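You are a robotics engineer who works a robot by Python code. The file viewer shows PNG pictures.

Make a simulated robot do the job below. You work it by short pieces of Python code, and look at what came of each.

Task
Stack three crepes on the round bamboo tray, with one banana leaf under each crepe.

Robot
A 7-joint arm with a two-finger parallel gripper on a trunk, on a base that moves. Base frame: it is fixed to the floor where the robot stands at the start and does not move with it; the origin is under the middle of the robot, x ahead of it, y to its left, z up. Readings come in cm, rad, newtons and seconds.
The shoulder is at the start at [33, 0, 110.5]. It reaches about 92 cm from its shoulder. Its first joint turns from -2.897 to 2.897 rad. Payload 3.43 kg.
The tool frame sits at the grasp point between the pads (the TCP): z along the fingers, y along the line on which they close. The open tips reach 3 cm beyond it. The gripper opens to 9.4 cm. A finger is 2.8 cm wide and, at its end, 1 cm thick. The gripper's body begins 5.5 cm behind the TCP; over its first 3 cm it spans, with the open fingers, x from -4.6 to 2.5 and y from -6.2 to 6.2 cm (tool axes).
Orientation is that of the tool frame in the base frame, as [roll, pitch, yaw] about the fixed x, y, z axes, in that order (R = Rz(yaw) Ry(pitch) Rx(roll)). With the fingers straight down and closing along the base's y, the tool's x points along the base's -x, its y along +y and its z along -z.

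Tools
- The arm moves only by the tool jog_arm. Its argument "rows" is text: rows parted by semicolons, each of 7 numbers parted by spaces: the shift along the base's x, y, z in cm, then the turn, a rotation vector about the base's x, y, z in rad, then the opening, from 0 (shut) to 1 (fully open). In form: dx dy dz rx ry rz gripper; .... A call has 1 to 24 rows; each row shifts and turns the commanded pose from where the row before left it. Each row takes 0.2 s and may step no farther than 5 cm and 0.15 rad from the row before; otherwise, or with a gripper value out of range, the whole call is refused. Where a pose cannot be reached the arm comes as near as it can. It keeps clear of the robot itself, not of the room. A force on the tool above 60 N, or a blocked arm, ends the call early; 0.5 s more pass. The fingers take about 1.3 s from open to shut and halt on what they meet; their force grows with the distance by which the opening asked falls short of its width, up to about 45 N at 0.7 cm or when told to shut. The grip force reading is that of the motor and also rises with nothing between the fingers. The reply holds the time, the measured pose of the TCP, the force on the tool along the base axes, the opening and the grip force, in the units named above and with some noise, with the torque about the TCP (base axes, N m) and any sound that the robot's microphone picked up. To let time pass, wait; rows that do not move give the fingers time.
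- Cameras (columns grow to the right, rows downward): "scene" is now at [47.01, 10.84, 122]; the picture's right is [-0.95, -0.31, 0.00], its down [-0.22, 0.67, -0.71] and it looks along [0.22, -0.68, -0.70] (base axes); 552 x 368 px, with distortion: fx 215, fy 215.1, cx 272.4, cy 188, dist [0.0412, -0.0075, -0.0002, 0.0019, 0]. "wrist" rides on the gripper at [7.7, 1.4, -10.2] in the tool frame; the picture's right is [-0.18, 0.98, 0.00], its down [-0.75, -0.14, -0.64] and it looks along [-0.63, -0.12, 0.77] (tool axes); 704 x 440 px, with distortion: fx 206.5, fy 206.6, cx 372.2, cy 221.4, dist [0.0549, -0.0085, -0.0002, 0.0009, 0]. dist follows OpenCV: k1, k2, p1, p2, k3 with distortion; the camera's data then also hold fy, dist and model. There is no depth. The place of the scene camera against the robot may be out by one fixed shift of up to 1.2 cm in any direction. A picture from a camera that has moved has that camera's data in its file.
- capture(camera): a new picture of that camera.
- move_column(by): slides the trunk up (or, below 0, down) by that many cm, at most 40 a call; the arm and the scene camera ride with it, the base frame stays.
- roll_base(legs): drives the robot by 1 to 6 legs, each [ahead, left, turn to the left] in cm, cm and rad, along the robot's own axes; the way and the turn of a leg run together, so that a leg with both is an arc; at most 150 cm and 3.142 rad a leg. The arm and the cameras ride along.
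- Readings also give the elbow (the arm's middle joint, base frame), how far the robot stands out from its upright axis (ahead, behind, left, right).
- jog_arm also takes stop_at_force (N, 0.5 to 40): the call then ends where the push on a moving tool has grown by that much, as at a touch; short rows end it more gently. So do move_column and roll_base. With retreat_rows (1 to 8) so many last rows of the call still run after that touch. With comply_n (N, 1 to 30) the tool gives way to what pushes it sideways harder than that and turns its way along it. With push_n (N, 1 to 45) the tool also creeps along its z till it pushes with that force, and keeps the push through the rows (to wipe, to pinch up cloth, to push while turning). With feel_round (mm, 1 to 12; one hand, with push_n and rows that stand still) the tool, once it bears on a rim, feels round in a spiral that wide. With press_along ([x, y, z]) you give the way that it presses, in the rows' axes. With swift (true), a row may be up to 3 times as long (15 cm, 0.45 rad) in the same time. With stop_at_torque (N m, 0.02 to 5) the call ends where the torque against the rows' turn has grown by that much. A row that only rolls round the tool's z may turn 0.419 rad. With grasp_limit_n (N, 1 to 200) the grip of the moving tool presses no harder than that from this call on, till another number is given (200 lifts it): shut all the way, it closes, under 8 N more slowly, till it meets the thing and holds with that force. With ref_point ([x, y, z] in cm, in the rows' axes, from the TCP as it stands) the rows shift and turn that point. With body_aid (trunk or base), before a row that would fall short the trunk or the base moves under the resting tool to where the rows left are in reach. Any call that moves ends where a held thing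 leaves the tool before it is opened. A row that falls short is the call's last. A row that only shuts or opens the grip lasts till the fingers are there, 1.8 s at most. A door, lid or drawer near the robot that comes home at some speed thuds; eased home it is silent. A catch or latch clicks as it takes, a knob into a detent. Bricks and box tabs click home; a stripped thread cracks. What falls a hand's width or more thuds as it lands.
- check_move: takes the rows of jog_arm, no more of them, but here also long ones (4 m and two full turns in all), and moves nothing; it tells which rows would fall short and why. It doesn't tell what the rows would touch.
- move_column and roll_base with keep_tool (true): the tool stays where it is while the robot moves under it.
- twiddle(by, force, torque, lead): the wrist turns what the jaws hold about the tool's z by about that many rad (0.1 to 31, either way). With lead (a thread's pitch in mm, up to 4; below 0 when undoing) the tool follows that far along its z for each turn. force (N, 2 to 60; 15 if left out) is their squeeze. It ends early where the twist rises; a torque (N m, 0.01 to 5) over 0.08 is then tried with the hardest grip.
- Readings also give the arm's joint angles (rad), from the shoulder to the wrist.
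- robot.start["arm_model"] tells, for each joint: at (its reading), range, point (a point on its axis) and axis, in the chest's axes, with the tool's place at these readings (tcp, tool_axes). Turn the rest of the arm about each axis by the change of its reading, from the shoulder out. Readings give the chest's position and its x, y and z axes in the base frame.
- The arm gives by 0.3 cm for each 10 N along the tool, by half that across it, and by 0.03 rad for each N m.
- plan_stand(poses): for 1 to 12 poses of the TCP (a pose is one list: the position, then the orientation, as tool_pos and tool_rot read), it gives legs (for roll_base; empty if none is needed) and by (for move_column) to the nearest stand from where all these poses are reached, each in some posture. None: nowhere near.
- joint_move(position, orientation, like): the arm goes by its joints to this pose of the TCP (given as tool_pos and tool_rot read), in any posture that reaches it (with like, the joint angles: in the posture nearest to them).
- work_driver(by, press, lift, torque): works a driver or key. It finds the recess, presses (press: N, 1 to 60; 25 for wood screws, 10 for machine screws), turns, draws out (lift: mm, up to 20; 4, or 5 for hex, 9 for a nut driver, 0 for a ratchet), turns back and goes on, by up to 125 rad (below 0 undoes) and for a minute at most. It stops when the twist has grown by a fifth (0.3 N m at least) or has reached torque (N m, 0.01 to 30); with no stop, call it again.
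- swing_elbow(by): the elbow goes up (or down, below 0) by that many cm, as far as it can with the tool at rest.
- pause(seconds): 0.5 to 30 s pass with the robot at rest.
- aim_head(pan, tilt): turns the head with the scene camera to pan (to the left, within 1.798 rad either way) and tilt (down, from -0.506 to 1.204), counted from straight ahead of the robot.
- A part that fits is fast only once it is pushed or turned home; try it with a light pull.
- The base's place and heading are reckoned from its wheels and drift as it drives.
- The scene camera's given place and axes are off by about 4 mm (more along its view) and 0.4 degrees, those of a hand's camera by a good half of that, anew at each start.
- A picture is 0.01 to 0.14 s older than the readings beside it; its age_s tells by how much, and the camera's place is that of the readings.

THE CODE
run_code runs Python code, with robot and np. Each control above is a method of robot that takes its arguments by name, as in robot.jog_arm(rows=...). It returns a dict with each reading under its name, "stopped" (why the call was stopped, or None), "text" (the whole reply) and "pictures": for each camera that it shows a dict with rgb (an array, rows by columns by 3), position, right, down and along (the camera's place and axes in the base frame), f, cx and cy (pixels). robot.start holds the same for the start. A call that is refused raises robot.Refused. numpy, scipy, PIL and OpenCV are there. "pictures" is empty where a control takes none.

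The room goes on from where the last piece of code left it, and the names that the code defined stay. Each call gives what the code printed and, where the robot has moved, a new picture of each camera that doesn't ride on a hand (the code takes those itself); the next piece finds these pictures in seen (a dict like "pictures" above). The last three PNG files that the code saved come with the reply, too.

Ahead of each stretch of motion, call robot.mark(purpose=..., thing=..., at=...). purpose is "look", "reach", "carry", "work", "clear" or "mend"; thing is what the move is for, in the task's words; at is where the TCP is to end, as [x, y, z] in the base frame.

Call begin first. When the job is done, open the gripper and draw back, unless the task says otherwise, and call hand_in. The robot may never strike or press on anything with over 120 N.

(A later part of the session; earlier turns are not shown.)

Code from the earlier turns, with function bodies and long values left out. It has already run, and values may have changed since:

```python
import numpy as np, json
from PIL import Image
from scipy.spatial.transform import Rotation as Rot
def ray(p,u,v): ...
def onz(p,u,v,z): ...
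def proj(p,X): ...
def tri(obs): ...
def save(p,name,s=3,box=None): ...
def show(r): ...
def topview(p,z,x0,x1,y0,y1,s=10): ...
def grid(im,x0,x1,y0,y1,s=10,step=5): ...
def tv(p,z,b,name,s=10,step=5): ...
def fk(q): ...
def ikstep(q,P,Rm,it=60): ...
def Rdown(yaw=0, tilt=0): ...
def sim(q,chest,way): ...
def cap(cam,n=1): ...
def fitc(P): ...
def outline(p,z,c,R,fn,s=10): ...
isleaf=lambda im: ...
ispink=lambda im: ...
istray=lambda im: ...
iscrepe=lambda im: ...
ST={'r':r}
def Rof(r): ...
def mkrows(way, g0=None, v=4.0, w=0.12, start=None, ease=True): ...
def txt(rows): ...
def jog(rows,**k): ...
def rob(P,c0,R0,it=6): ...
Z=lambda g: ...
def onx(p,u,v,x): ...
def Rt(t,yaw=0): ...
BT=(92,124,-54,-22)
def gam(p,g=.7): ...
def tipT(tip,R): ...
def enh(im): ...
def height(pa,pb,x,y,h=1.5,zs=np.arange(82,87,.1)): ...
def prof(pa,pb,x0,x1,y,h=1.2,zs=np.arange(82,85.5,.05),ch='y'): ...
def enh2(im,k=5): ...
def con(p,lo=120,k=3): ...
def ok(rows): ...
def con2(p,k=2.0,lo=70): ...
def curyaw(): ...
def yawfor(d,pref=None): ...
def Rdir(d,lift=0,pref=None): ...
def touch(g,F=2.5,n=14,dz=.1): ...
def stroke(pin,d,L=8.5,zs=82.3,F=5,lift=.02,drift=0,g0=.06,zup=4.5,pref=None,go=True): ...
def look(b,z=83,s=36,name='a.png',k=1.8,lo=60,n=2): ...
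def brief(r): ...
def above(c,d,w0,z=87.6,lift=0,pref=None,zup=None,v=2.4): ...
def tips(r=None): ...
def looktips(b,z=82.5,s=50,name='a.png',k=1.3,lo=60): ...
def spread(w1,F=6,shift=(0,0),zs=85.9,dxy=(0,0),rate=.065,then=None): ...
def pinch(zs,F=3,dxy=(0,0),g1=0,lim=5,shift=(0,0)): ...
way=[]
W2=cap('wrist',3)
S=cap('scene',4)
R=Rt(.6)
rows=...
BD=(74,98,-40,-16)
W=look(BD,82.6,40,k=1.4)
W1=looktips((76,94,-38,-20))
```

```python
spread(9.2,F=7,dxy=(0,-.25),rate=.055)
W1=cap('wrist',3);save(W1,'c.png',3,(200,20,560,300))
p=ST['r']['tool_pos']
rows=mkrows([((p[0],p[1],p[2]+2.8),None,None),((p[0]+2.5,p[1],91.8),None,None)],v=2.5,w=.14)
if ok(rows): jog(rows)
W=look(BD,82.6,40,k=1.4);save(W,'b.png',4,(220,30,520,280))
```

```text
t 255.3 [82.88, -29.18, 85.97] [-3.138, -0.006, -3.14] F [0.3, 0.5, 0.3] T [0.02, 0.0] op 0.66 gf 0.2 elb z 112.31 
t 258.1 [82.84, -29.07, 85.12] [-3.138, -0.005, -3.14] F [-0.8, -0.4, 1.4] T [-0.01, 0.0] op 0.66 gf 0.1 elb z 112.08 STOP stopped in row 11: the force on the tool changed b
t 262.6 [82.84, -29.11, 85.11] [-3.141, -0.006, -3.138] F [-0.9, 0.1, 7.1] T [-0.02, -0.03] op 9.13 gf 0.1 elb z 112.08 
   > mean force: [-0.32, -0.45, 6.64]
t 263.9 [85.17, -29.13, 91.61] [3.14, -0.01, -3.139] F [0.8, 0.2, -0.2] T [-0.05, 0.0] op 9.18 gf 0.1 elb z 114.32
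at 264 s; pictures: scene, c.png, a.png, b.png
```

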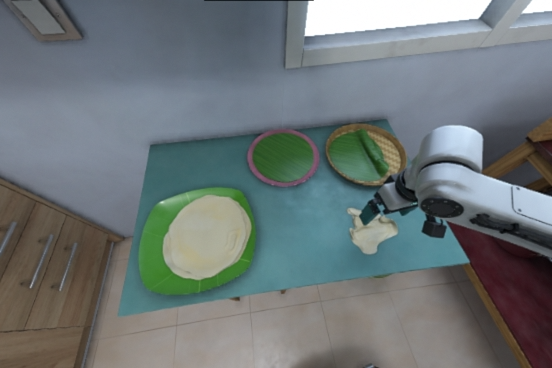

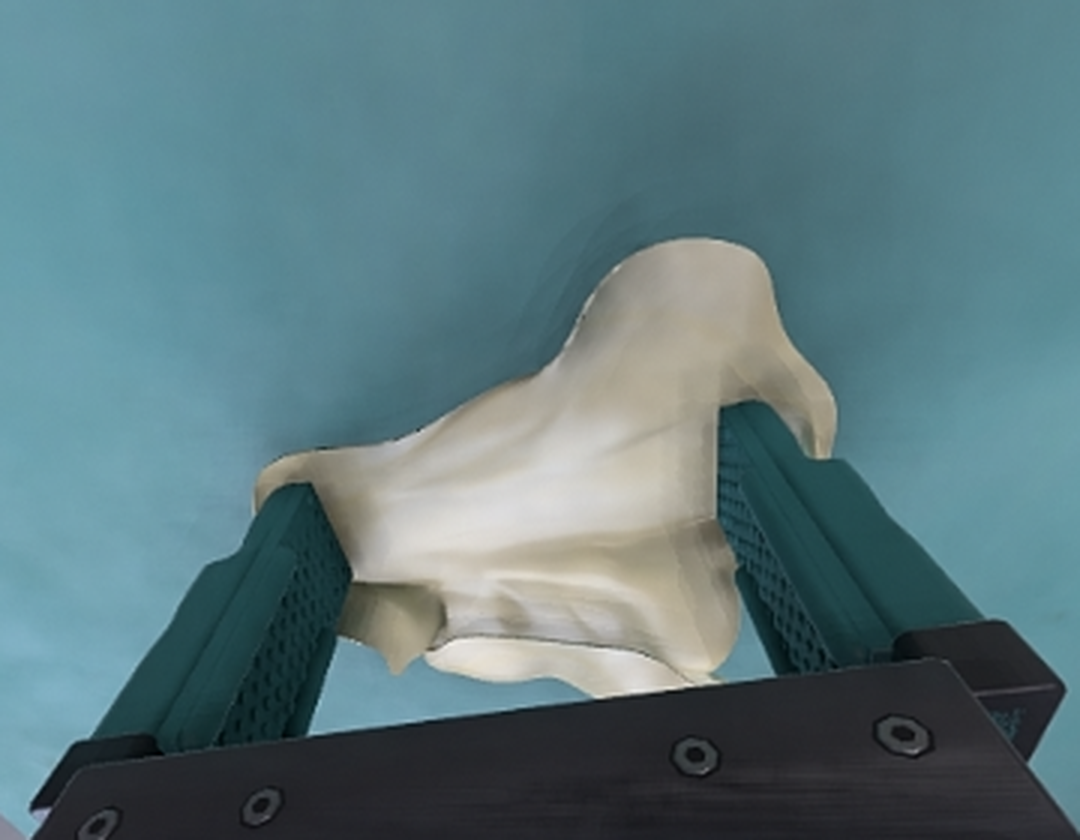

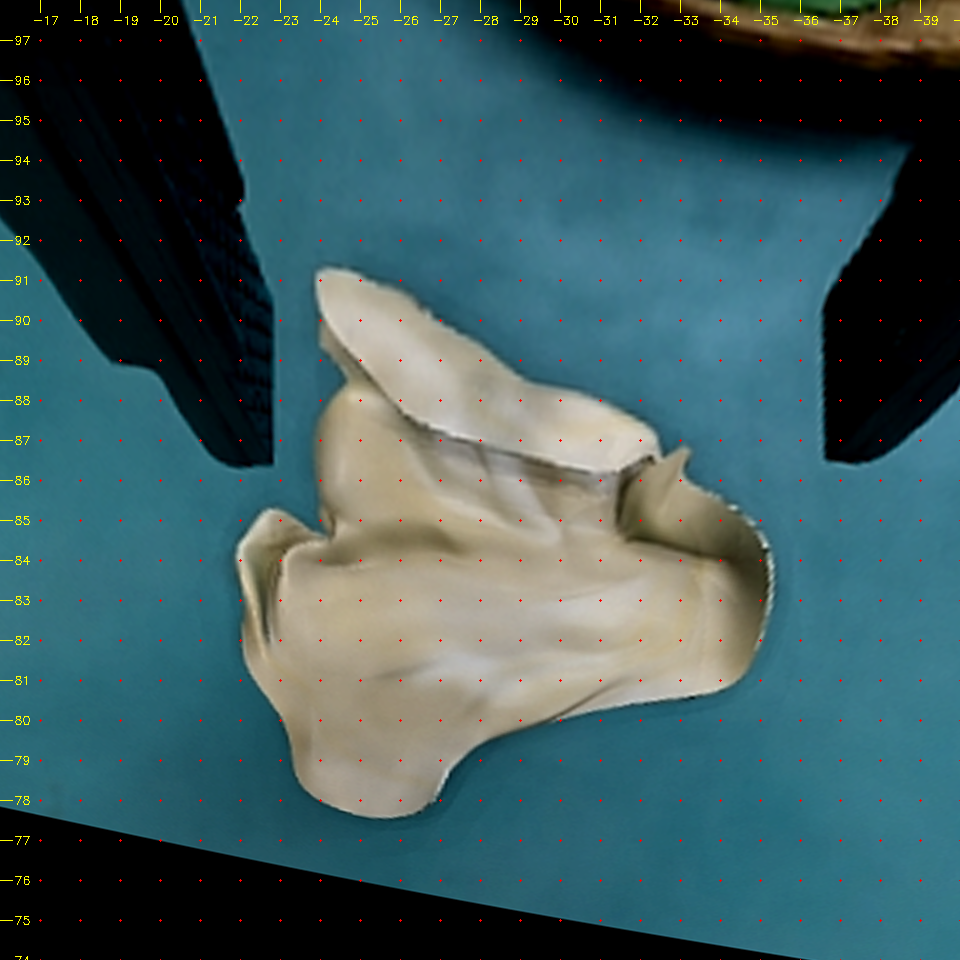

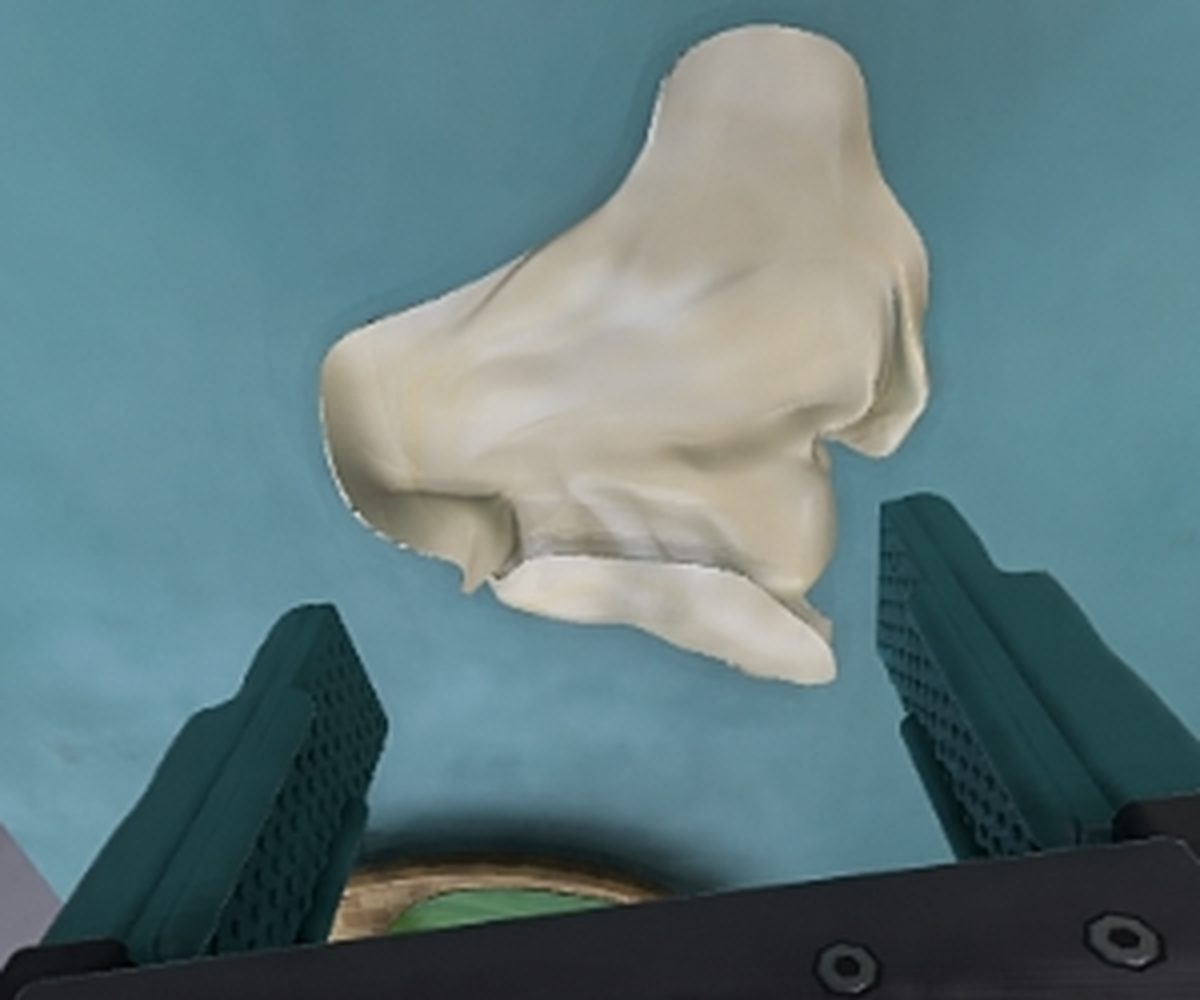

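```python
S=cap('scene',4)
b=(68,126,-58,38)
Image.fromarray(grid(topview(S,82.6,*b,12),*b,12,5)).save('a.png')
print(S['position'])
```

```text
[ 71.8    2.67 140.29]
at 264 s; pictures: a.png
```

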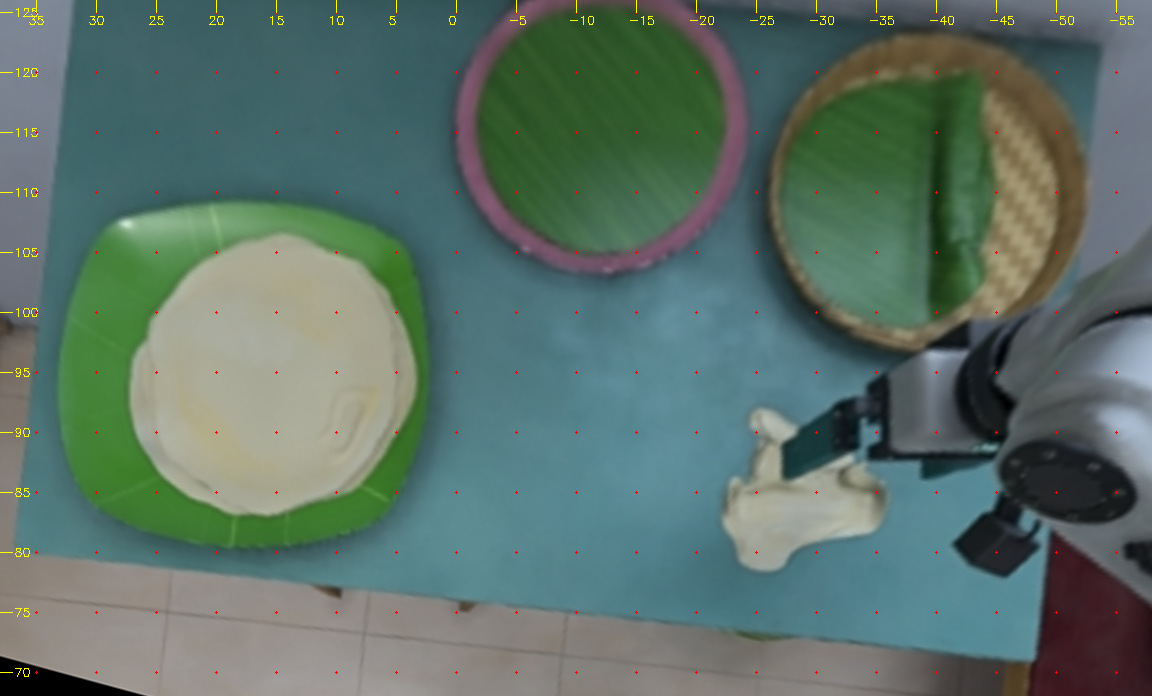

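```python
print(ST['r']['elbow'],ST['r']['joint_angles'] if 'joint_angles' in ST['r'] else list(ST['r'].keys()))
robot.mark(purpose='mend',thing='crumpled crepe',at=[79,-41,85.2])
above((82.7,-29.3),(0,1),6.0,z=85.8,pref=0,v=2)
touch(ST['g'])
g=ST['g'];rows=[Z(g)]+[np.r_[-3.6*w,-12*w,0,0,0,0,g] for w in np.array([.5,1,1,1,1,1,1,1,1,.5])/9]
if ok(rows): r=jog(rows,push_n=4);print(r['elbow'])
W1=cap('wrist',2);save(W1,'a.png',1.6)
```

```text
[57.0, -48.14, 114.32] ['stopped', 'text', 'clock', 'tool_pos', 'tool_rot', 'force', 'wrist_torque', 'opening', 'grip_force', 'joint angles', 'elbow', "joints allow a turn about the tool's z of", 'trunk travel left (down, up)', 'robot x, y, heading', 'stands out', 'chest position', 'chest axes', 'head pan, tilt', 'pictures']
t 265.4 [82.99, -29.33, 85.7] [-3.14, 0.003, -3.138] F [0.1, 0.5, 0.4] T [-0.02, 0.01] op 5.96 gf 0.0 elb z 111.57 
t 267.5 [83.03, -29.21, 85.17] [3.141, 0.003, -3.137] F [-0.7, 0.6, 1.4] T [0.03, 0.01] op 5.96 gf 0.0 elb z 111.36 STOP stopped in row 8: the force on the tool changed by
t 270.1 [79.34, -41.27, 85.1] [3.141, 0.005, -3.137] F [-0.7, 1.1, 4.2] T [0.0, -0.03] op 5.96 gf 0.0 elb z 116.3 
[47.41, -48.7, 116.3]
at 270 s; pictures: scene, a.png
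```

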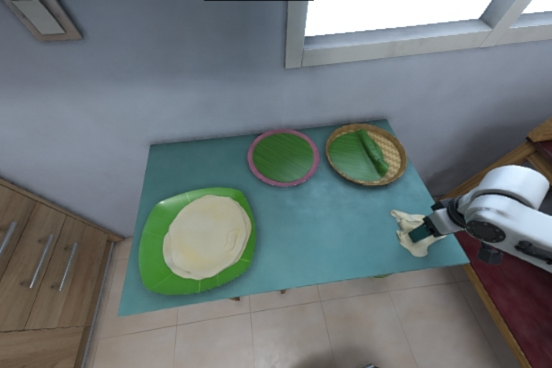

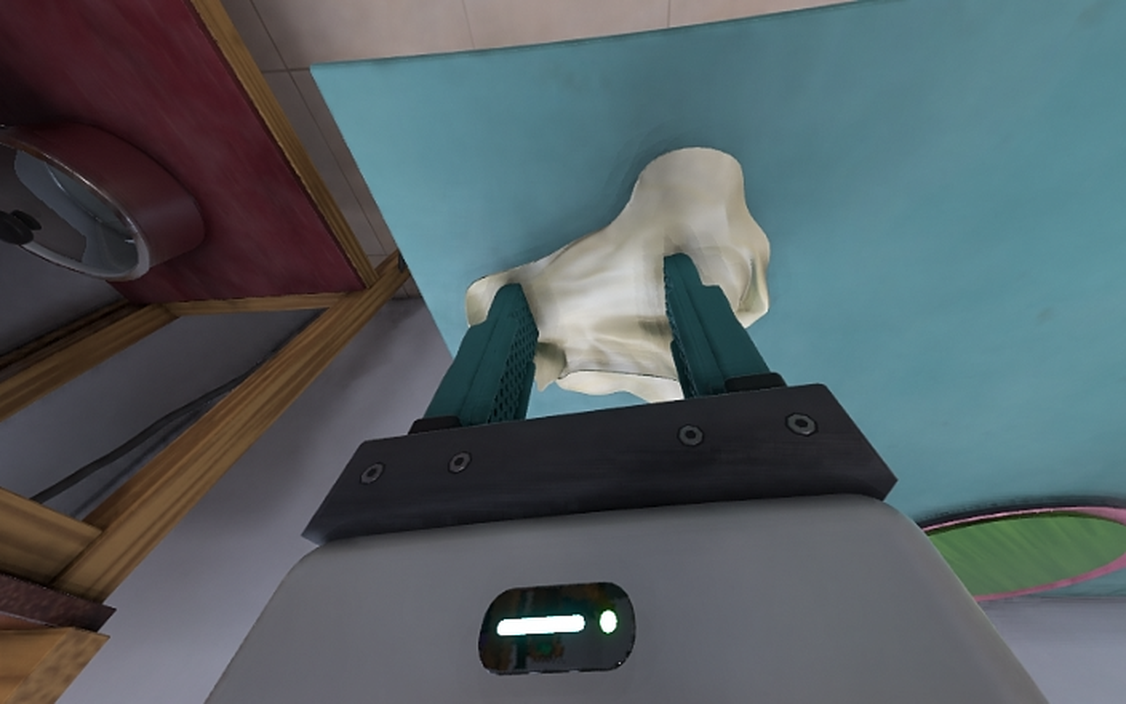

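```python
robot.mark(purpose='mend',thing='first banana leaf',at=[109,-37,86])
p=ST['r']['tool_pos']
rows=mkrows([((p[0]+.5,p[1],p[2]+3),None,None),((90,-39.5,93),None,.3),((108,-37.5,94),Rdown(0),.06)],v=4)
if ok(rows): jog(rows)
W=look(BT,82.8,32,k=1.5,lo=30);save(W,'b.png',3,(180,20,560,290))
```

```text
t 273.1 [107.89, -37.5, 93.94] [-3.135, -0.001, 3.137] F [0.6, -0.1, 0.3] T [0.0, -0.01] op 0.65 gf 0.1 elb z 120.15
at 273 s; pictures: scene, a.png, b.png
```

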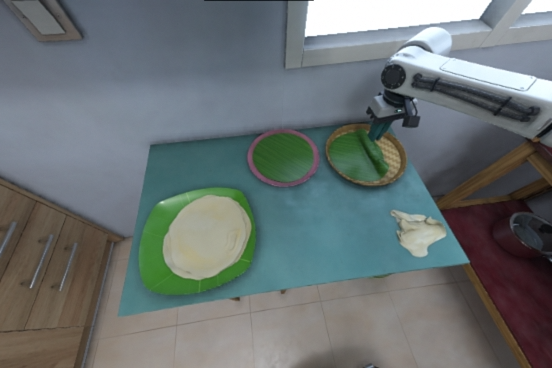

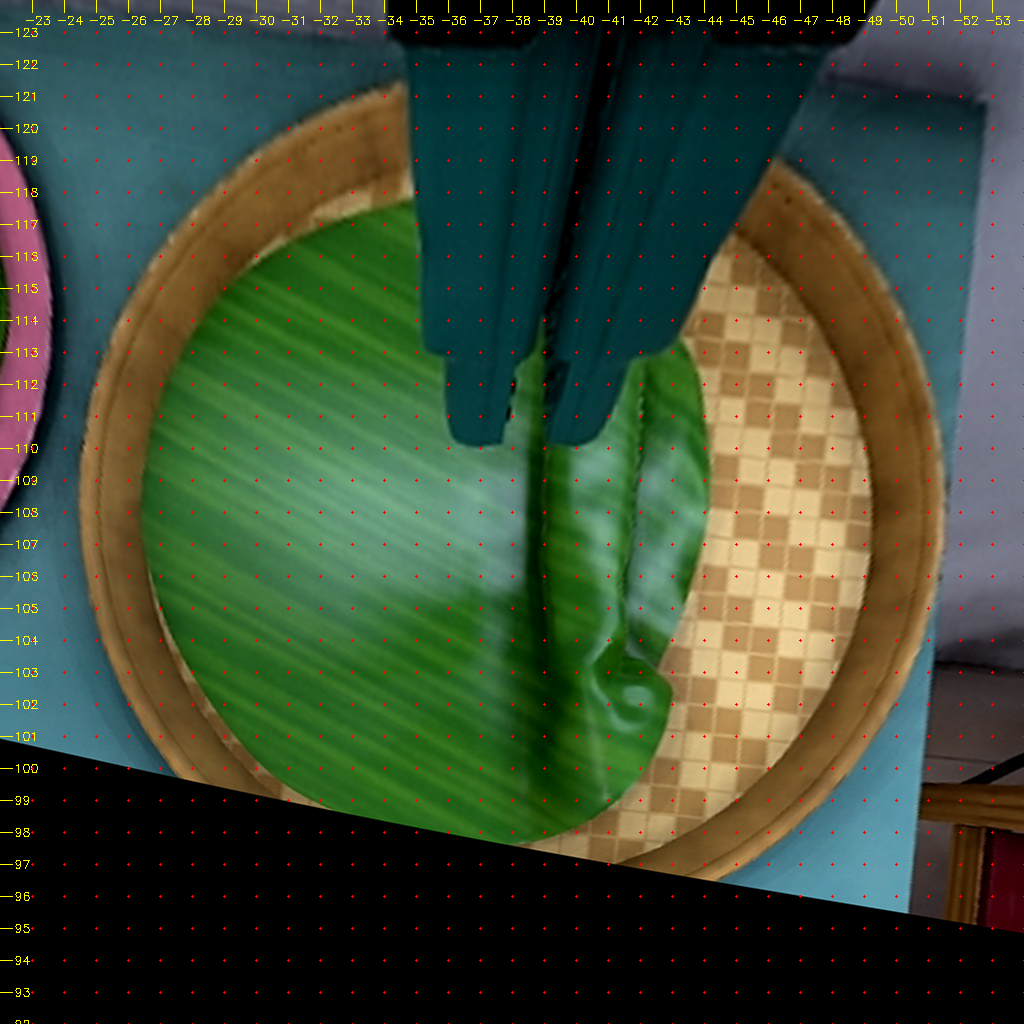

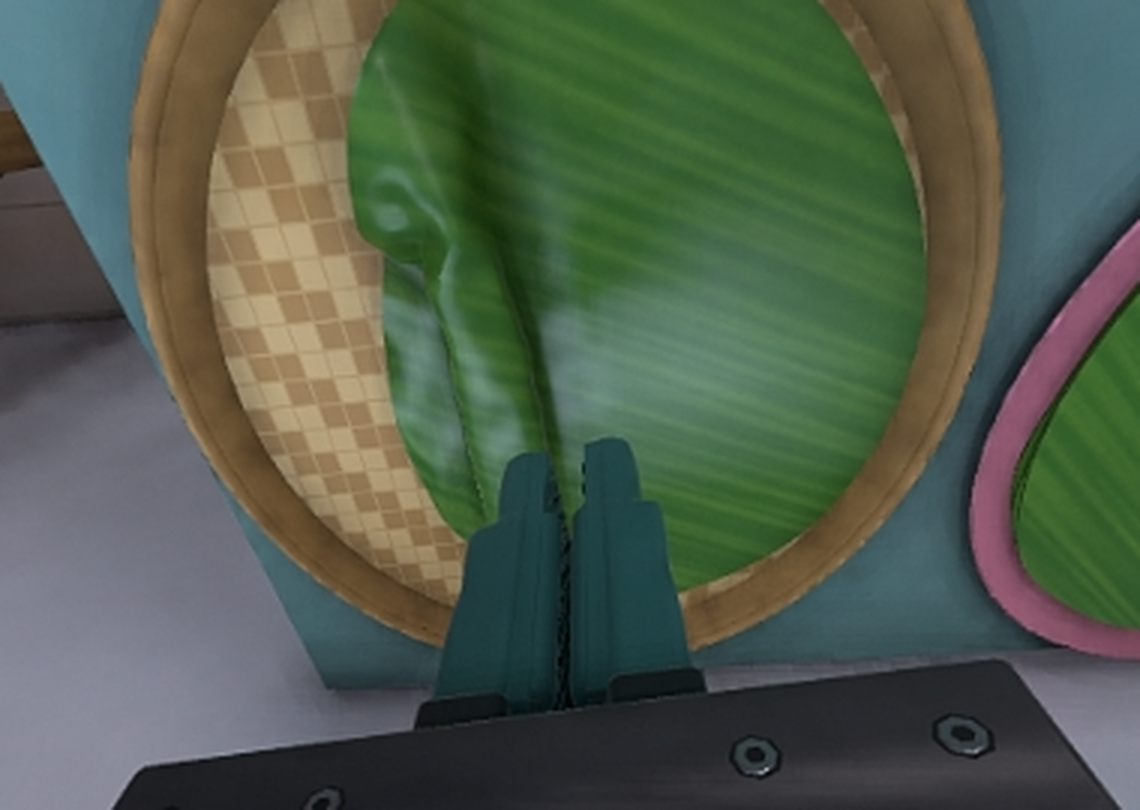

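```python
robot.mark(purpose='mend',thing='first banana leaf',at=[106.8,-42,85.6])
r=stroke((106.8,-35.9),(0,-1),L=8.3,zs=82.7,F=8,lift=.015,drift=1.1,pref=0,zup=3.5)
W1=cap('wrist',2);save(W1,'b.png',3,(180,20,560,290))
```

```text
t 274.5 [107.05, -36.43, 86.37] [-3.128, -0.006, -3.139] F [-0.3, 0.0, -0.3] T [0.0, 0.0] op 0.65 gf 0.1 elb z 116.26 
t 276.9 [106.99, -36.63, 85.63] [-3.129, -0.004, -3.137] F [0.1, -0.6, 1.2] T [0.02, -0.03] op 0.55 gf 0.1 elb z 115.78 STOP stopped in row 10: the force on the tool changed b
t 281.0 [107.06, -41.69, 85.71] [-3.141, 0.001, -3.139] F [0.5, 4.6, 8.6] T [0.21, -0.03] op 8.87 gf 0.3 elb z 116.18
at 281 s; pictures: scene, b.png
```

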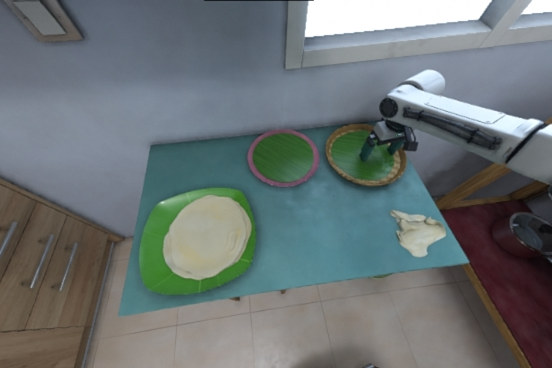

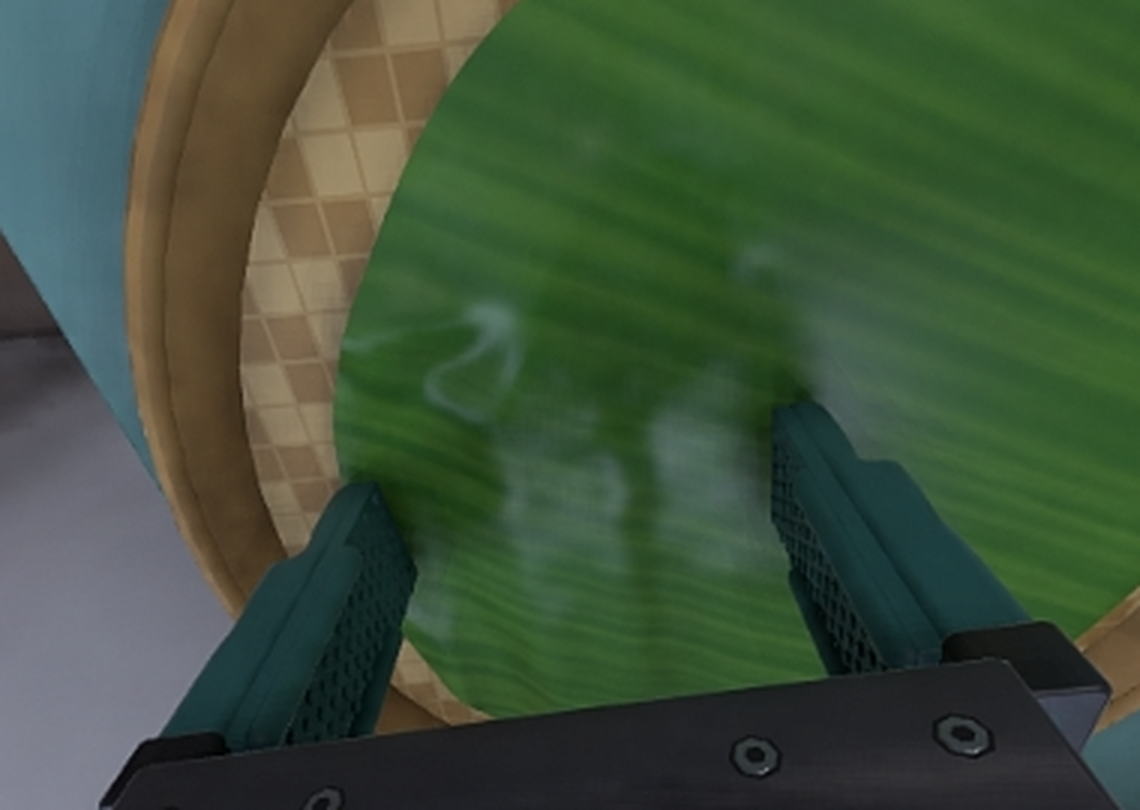

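```python
robot.mark(purpose='reach',thing='top crepe on the green plate',at=[94,9,86])
p=ST['r']['tool_pos']
rows=mkrows([((p[0],p[1],p[2]+3),None,None),((107.5,-37,93),None,.8)],v=3.5)
if ok(rows): jog(rows)
Wl=look(BT,82.8,32,k=1.5,lo=30)
rows=mkrows([((101,-15,94),None,.6),((95.5,7.5,93),None,.55)],v=4.5)
if ok(rows): jog(rows)
BG=(80,108,-2,28)
Wp1=cap('wrist',4);Image.fromarray(grid(topview(con2(Wp1,1.8,80),83.2,*BG,34),*BG,34,1)).save('b.png')
save(con2(Wp1,1.8,80),'c.png',3,(220,0,640,290))
```

```text
t 282.3 [107.38, -37.4, 92.65] [-3.134, 0.004, -3.139] F [-0.2, -0.3, -0.4] T [-0.04, 0.01] op 7.48 gf 0.0 elb z 118.99 
t 285.3 [95.62, 7.54, 92.81] [-3.128, 0.0, -3.141] F [-0.5, -0.9, -0.2] T [0.02, -0.02] op 5.15 gf 0.0 elb z 113.03
at 285 s; pictures: scene, a.png, b.png, c.png
```

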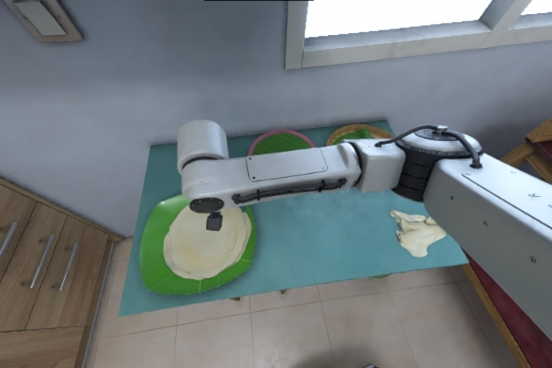

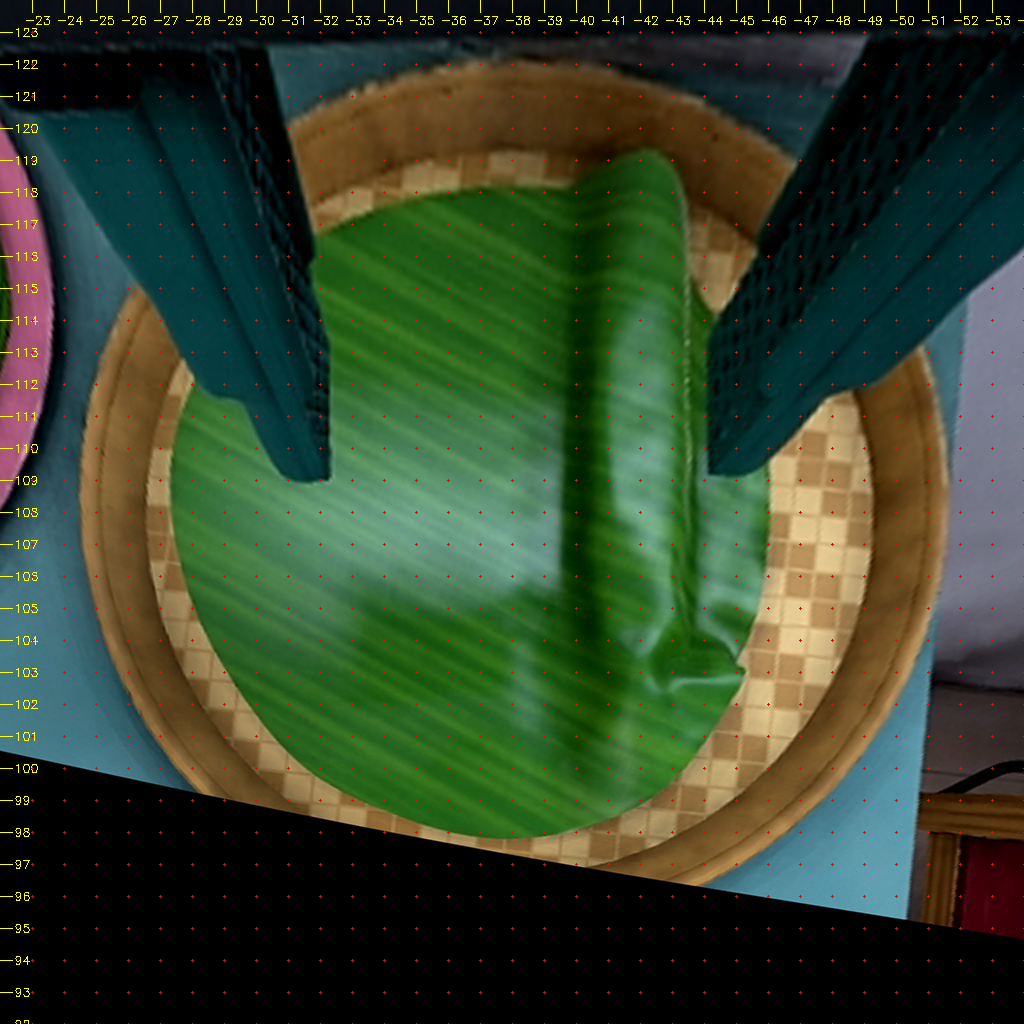

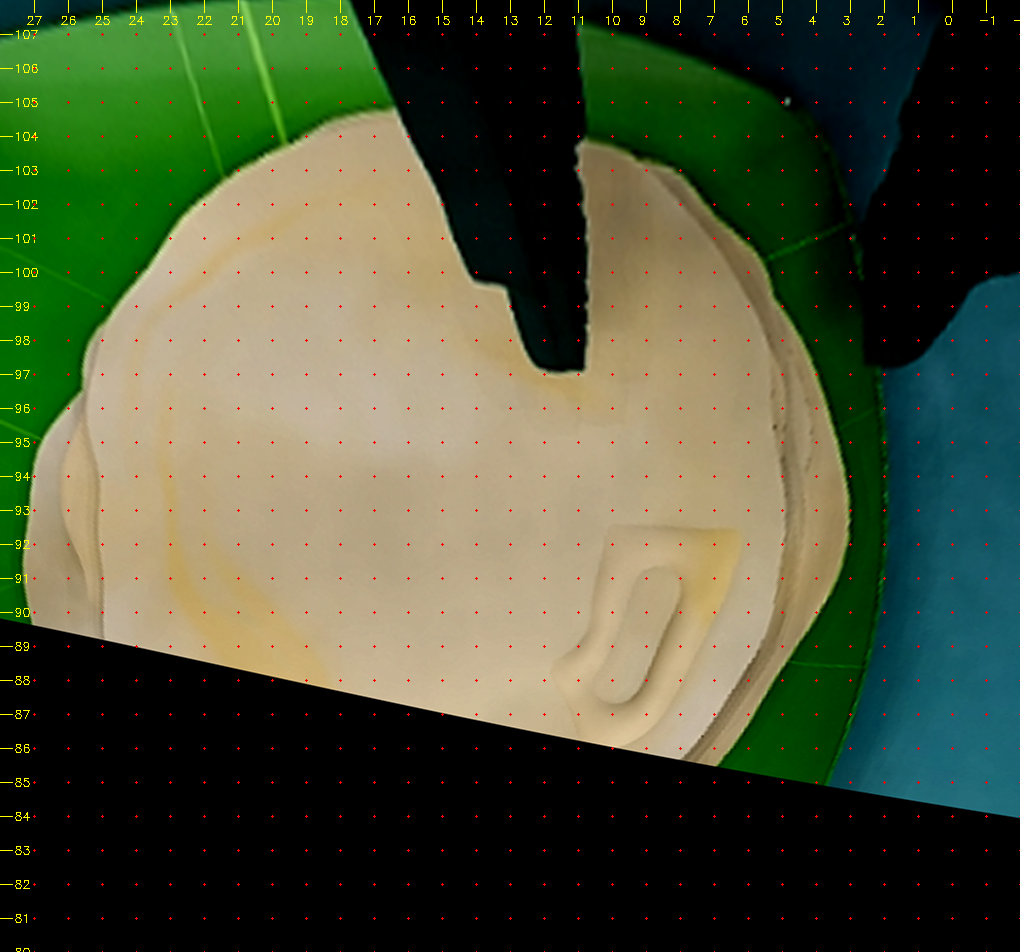

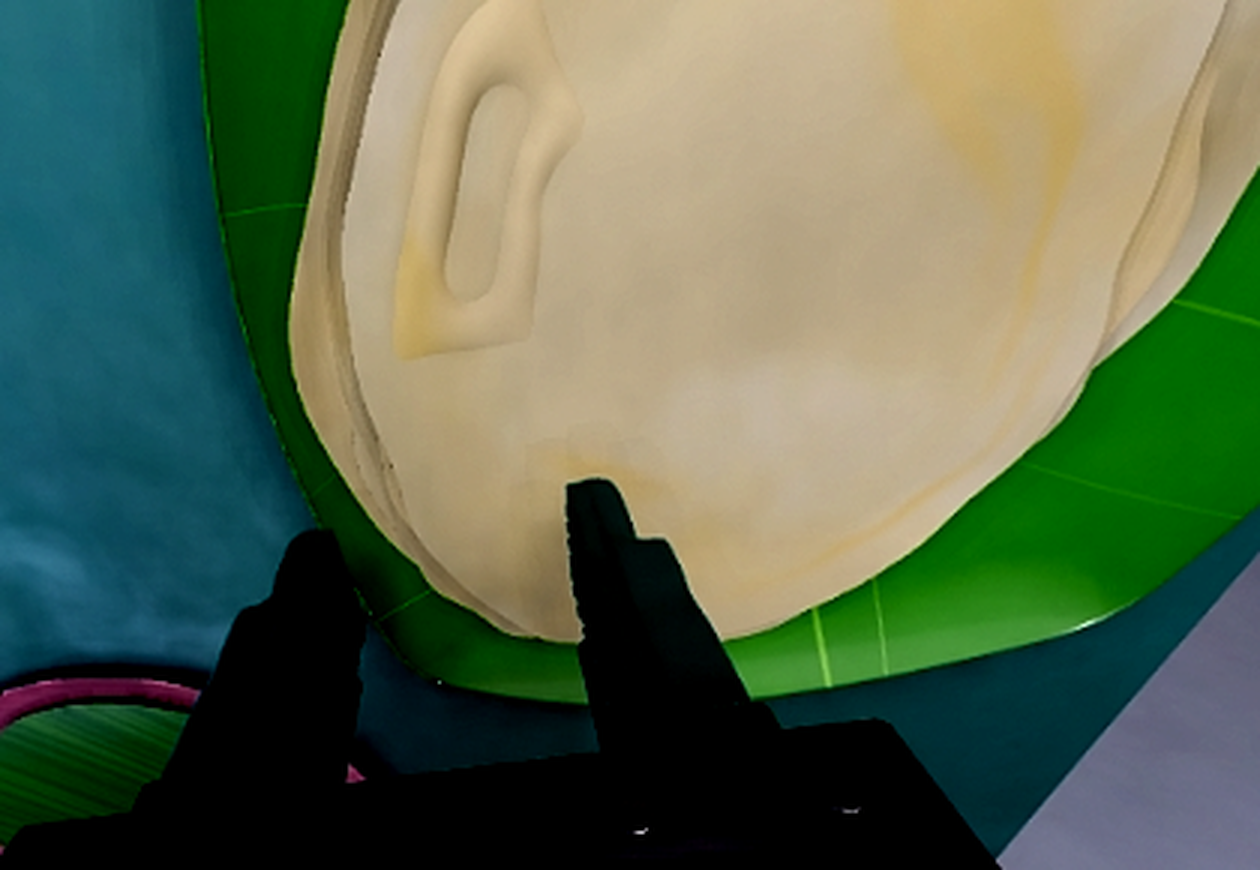

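```python
robot.mark(purpose='reach',thing='top crepe on the green plate',at=[95.3,9.8,86.3])
R=Rt(-.085);g=4.5/9.4
rows=mkrows([(tipT((95.3,9.4,86),R),R,g),(tipT((95.3,9.55,84.0),R),R,g)],v=2)
if ok(rows): jog(rows)
Wp2=cap('wrist',4)
touch(g,F=2.0)
r=jog([Z(g)]*5,push_n=4)
def tq(n=6):
    r=robot.jog_arm(rows=txt([Z(ST['g'])]*n));ST['r']=r;print([l for l in r['text'].split('\n') if 'mean' in l],r['wrist_torque']);return r
print(r['text'][:600])
Wp3=looktips((86,104,0,18),z=83.3,k=1.8,lo=80);save(con2(Wp3,1.8,80),'b.png',4,(240,60,520,280))
```

```text
t 286.7 [95.23, 9.97, 86.99] [-3.064, 0.001, 3.14] F [-1.3, 0.8, -0.3] T [-0.01, -0.01] op 4.47 gf 0.1 elb z 111.37 
t 289.0 [95.2, 9.78, 86.46] [-3.053, -0.003, 3.141] F [-0.2, 0.3, 1.7] T [-0.06, -0.02] op 4.47 gf 0.1 elb z 110.94 STOP stopped in row 9: the force on the tool changed by
t 290.2 [95.21, 9.79, 86.42] [-3.053, -0.003, 3.141] F [0.0, -0.8, 3.0] T [-0.11, -0.01] op 4.45 gf 0.1 elb z 111.09 
   > mean force: [-0.54, 0.29, 2.53]
clock: 290.2
tool_pos: [95.21, 9.79, 86.42]
tool_rot: [-3.053, -0.003, 3.141]
force: [0.0, -0.8, 3.0]
mean force: [-0.54, 0.29, 2.53]
wrist_torque: [-0.11, -0.01, -0.02]
opening: 4.45
grip_force: 0.1
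joint angles: [0.295, 1.016, -1.763, 1.752, 0.988, -1.597, 1.532]
elbow: [84.33, -20.6, 111.09]
joints allow a turn about the tool's z of: [2.094, -4.712]
trunk travel left (down, up): [-50.8, 10.2]
robot x, y, heading: [20.67, -14.91, 0.002]
stands out: [79.3, 45.0, 33.0, 32.5]
chest position: [53.49, -15.05, 131.3]
chest axes: [[1.0, -0.0009, -0.0001], [0.0009, 1.0, 0.0], [0.0001, 0.0, 1.0]]
hea
at 290 s; pictures: scene, a.png, b.png
```

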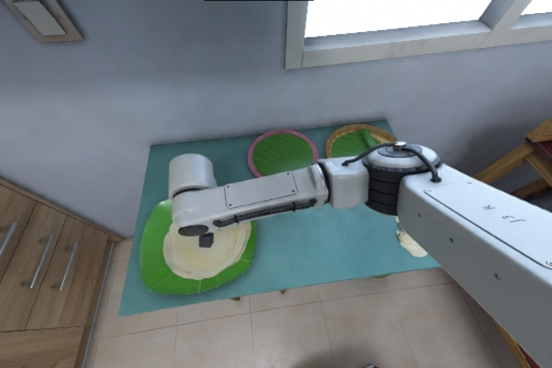

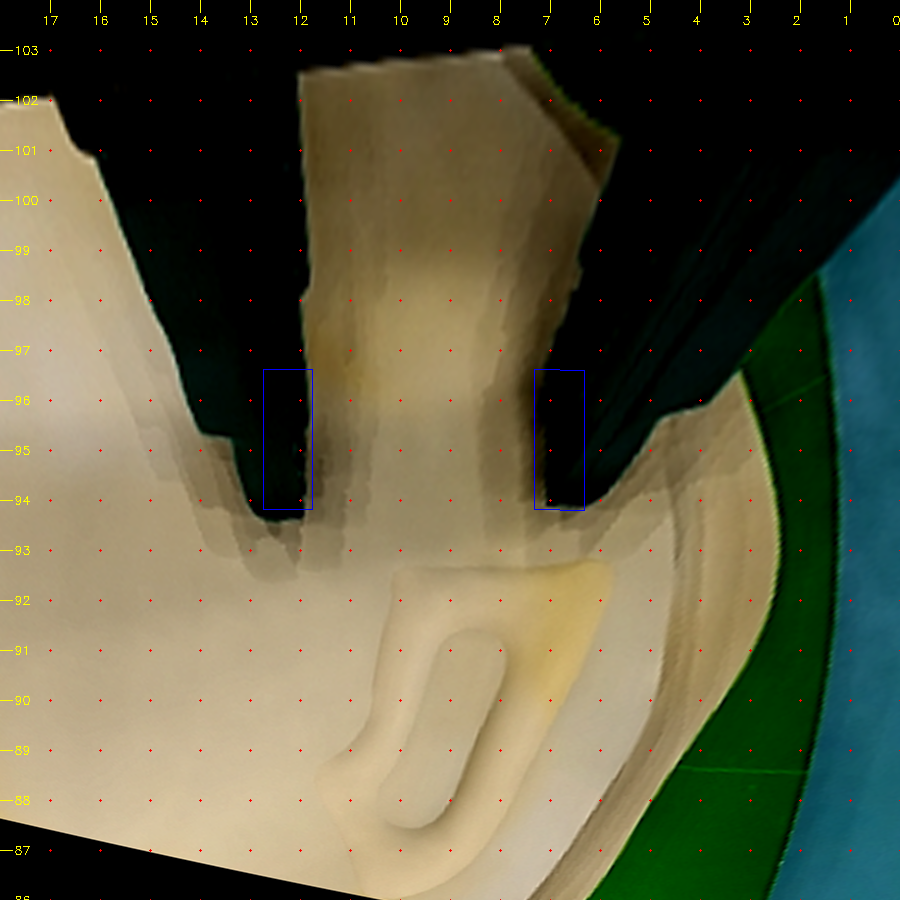

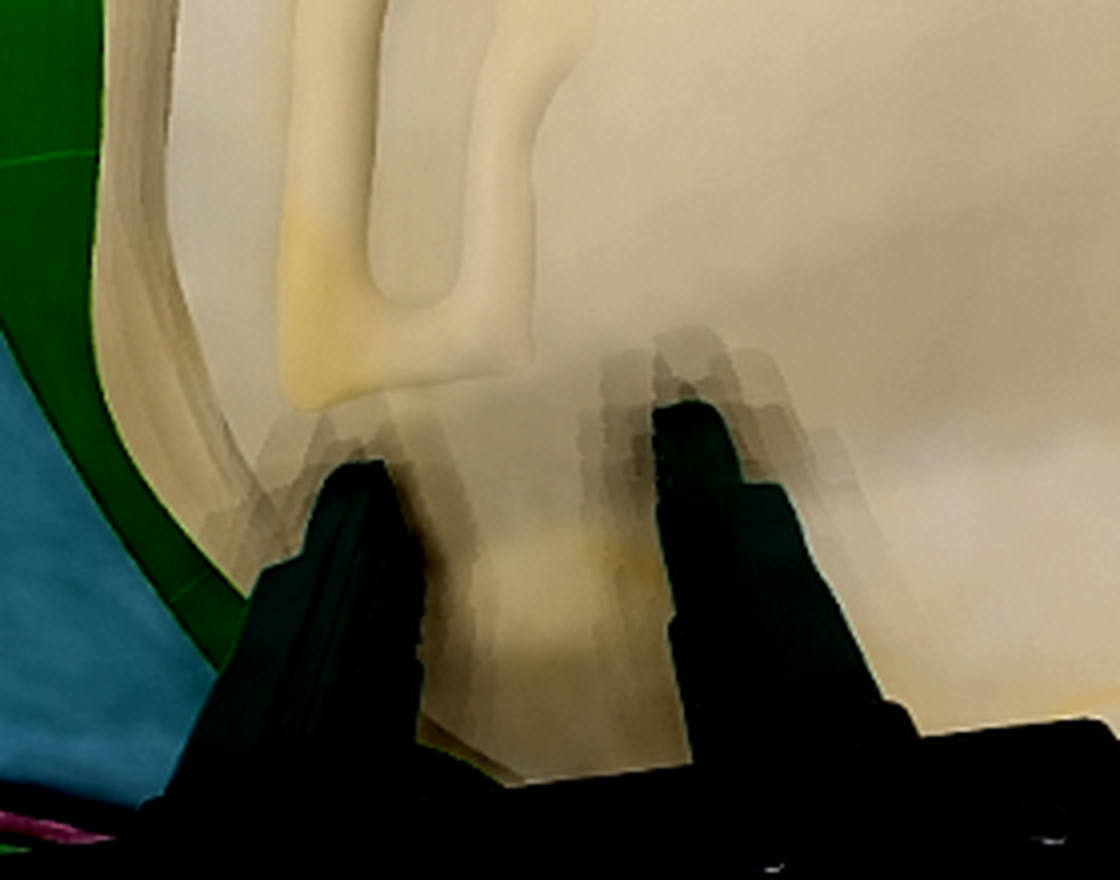

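```python
g=ST['g']
r=jog([np.r_[0,0,0,-.02,0,0,g]]*2+[Z(g)]*3,push_n=4,ref_point=[0,-3.15,-2.75])
```

```text
t 291.4 [95.27, 10.05, 86.43] [-3.019, -0.002, 3.139] F [-1.0, -0.9, 3.2] T [0.01, -0.01] op 4.48 gf 0.0 elb z 111.48 
   > mean force: [-1.18, -0.18, 4.65]
at 291 s; pictures: scene
```

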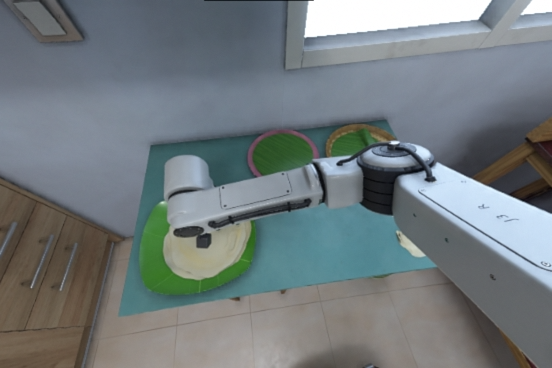

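```python
def closerows(w0,w1,t0,t1,yaw=0,side=-1,step=.5,lag=1):
    # side: finger that stays (tool y sign); tilt goes t0->t1
    n=max(1,int(round(abs(w0-w1)/step)));P=[];Rs=[]
    for i in range(n+1):
        w=w0+(w1-w0)*i/n;R=Rt(t0+(t1-t0)*i/n,yaw);P.append(-R@np.array([0,side*(w/2+.6),3]));Rs.append(R)
    mv=[np.r_[P[i+1]-P[i],Rot.from_matrix(Rs[i+1]@Rs[i].T).as_rotvec()] for i in range(n)]
    gs=[(w0+(w1-w0)*(i+1)/n)/9.4 for i in range(n)]
    mv=[np.r_[0,0,0,0,0,.0002]]*lag+mv;gs=gs+[gs[-1]]*lag
    return [np.r_[m,g_] for m,g_ in zip(mv,gs)]
robot.mark(purpose='work',thing='pinch up the top crepe',at=[95.3,8.4,86.5])
rows=closerows(4.5,2.0,-.123,-.18)
r=jog(rows+[Z(2/9.4)],push_n=4)
Wp=cap('wrist',3);save(con2(Wp,1.5,60),'a.png',3,(200,20,600,300))
```

```text
t 293.9 [95.22, 8.89, 86.44] [-2.961, -0.001, 3.14] F [0.3, 0.5, 0.9] T [-0.02, 0.01] op 1.06 gf 0.2 elb z 111.34
at 294 s; pictures: scene, a.png
```

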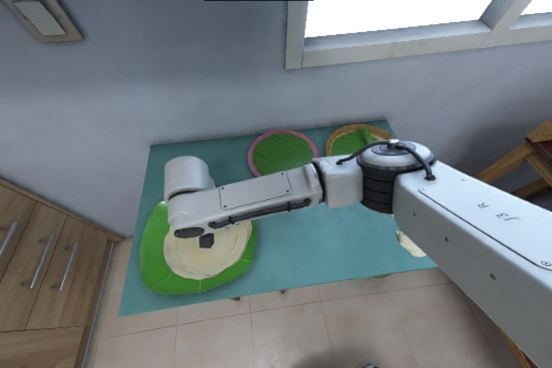

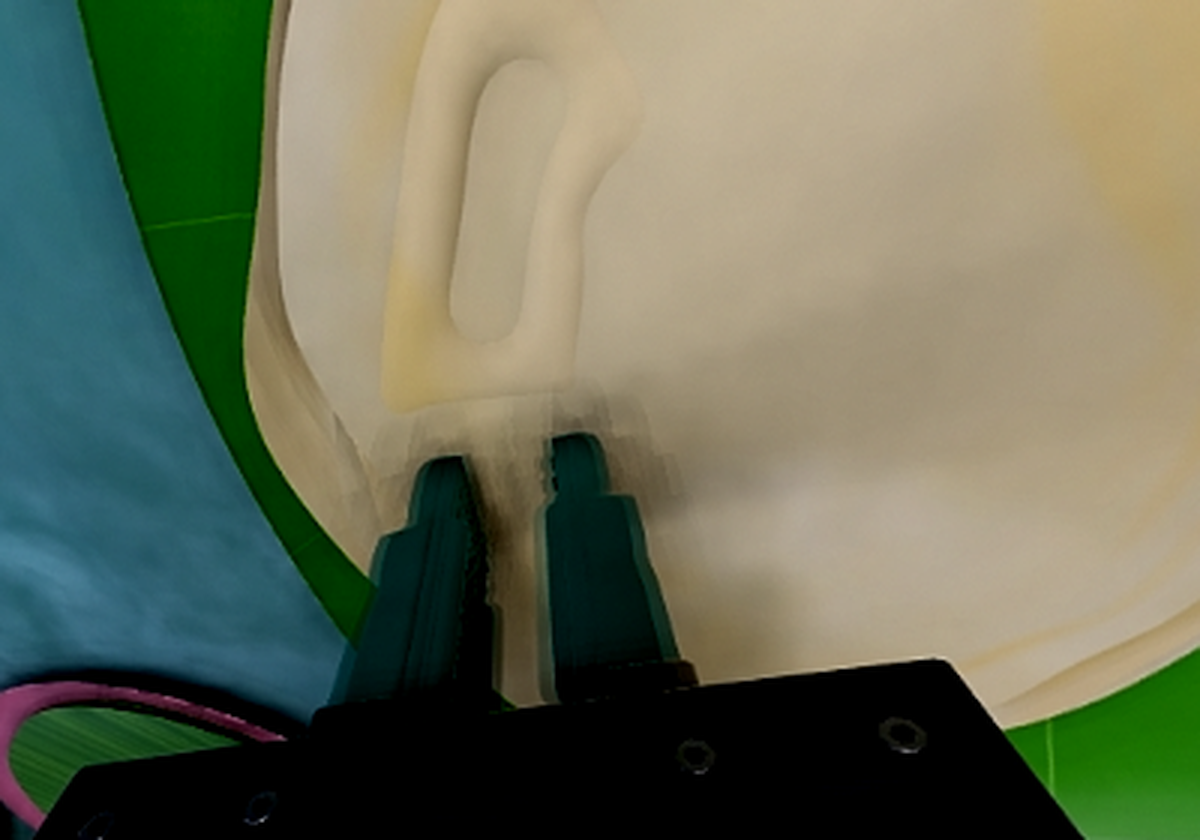

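```python
Wp4=cap('wrist',5)
b=(84,104,0,28)
A=grid(topview(con2(Wp3,1.8,80),83.2,*b,36),*b,36,1);B=grid(topview(con2(Wp4,1.8,80),83.2,*b,36),*b,36,1)
Image.fromarray(np.vstack([A,B])).save('a.png')
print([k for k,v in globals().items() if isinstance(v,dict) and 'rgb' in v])
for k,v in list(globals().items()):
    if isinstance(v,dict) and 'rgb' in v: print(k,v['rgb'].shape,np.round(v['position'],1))
```

```text
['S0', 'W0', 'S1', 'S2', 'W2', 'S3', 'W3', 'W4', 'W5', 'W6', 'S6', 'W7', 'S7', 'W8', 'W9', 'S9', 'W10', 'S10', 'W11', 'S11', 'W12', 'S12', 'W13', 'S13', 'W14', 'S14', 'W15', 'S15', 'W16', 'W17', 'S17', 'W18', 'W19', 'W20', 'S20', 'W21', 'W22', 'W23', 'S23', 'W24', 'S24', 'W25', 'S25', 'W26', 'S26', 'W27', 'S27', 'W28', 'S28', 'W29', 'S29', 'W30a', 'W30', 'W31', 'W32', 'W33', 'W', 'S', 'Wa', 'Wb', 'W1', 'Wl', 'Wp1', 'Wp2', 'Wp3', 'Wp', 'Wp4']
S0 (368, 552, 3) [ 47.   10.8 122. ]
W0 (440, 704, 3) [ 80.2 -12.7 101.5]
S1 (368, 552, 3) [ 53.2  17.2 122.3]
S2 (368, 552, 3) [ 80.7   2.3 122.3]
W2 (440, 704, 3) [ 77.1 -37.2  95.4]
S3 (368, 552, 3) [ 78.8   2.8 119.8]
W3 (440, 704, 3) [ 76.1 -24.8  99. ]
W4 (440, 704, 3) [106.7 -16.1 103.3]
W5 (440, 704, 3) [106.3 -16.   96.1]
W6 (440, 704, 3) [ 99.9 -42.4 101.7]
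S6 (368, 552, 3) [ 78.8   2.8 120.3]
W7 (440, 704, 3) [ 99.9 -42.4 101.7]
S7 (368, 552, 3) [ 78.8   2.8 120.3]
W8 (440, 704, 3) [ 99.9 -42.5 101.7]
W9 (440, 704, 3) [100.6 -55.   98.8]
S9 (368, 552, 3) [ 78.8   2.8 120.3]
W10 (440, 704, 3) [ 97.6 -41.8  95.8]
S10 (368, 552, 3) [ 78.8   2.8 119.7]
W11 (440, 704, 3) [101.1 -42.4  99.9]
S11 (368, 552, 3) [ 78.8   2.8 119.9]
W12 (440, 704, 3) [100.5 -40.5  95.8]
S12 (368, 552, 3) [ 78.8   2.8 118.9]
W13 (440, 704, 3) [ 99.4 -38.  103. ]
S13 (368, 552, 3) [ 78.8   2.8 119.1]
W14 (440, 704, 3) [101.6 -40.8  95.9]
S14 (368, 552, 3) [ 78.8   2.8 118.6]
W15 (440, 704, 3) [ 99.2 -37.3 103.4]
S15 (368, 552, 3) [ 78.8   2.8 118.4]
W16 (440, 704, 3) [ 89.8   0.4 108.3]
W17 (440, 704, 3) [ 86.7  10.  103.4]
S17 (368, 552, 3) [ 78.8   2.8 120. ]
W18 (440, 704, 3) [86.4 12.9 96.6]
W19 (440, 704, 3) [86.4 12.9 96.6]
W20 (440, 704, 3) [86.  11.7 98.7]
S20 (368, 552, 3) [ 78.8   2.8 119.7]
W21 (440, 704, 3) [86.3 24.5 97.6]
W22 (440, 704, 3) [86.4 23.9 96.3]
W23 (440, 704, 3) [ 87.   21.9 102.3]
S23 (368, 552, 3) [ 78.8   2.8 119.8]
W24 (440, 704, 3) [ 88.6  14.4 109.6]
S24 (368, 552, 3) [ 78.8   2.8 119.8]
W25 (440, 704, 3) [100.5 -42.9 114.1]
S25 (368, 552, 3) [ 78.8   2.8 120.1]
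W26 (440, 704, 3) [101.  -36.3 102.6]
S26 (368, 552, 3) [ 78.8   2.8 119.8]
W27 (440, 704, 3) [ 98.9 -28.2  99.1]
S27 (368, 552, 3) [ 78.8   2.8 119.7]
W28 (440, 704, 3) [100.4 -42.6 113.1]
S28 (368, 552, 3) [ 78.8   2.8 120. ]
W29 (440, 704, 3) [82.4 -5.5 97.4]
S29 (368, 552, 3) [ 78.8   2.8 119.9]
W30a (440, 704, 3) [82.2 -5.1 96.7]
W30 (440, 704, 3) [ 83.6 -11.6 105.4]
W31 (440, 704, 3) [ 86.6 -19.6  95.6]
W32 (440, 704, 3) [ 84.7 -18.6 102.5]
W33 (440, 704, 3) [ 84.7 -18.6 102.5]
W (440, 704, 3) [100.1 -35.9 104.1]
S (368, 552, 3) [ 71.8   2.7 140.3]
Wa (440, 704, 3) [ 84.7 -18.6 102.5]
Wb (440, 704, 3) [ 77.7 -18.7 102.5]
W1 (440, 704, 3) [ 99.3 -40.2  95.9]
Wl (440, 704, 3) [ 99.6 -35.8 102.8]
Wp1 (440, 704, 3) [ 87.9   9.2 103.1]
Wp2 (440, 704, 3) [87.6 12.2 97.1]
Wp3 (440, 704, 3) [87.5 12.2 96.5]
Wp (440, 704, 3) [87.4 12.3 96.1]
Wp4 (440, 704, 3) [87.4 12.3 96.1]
at 294 s; pictures: a.png
```

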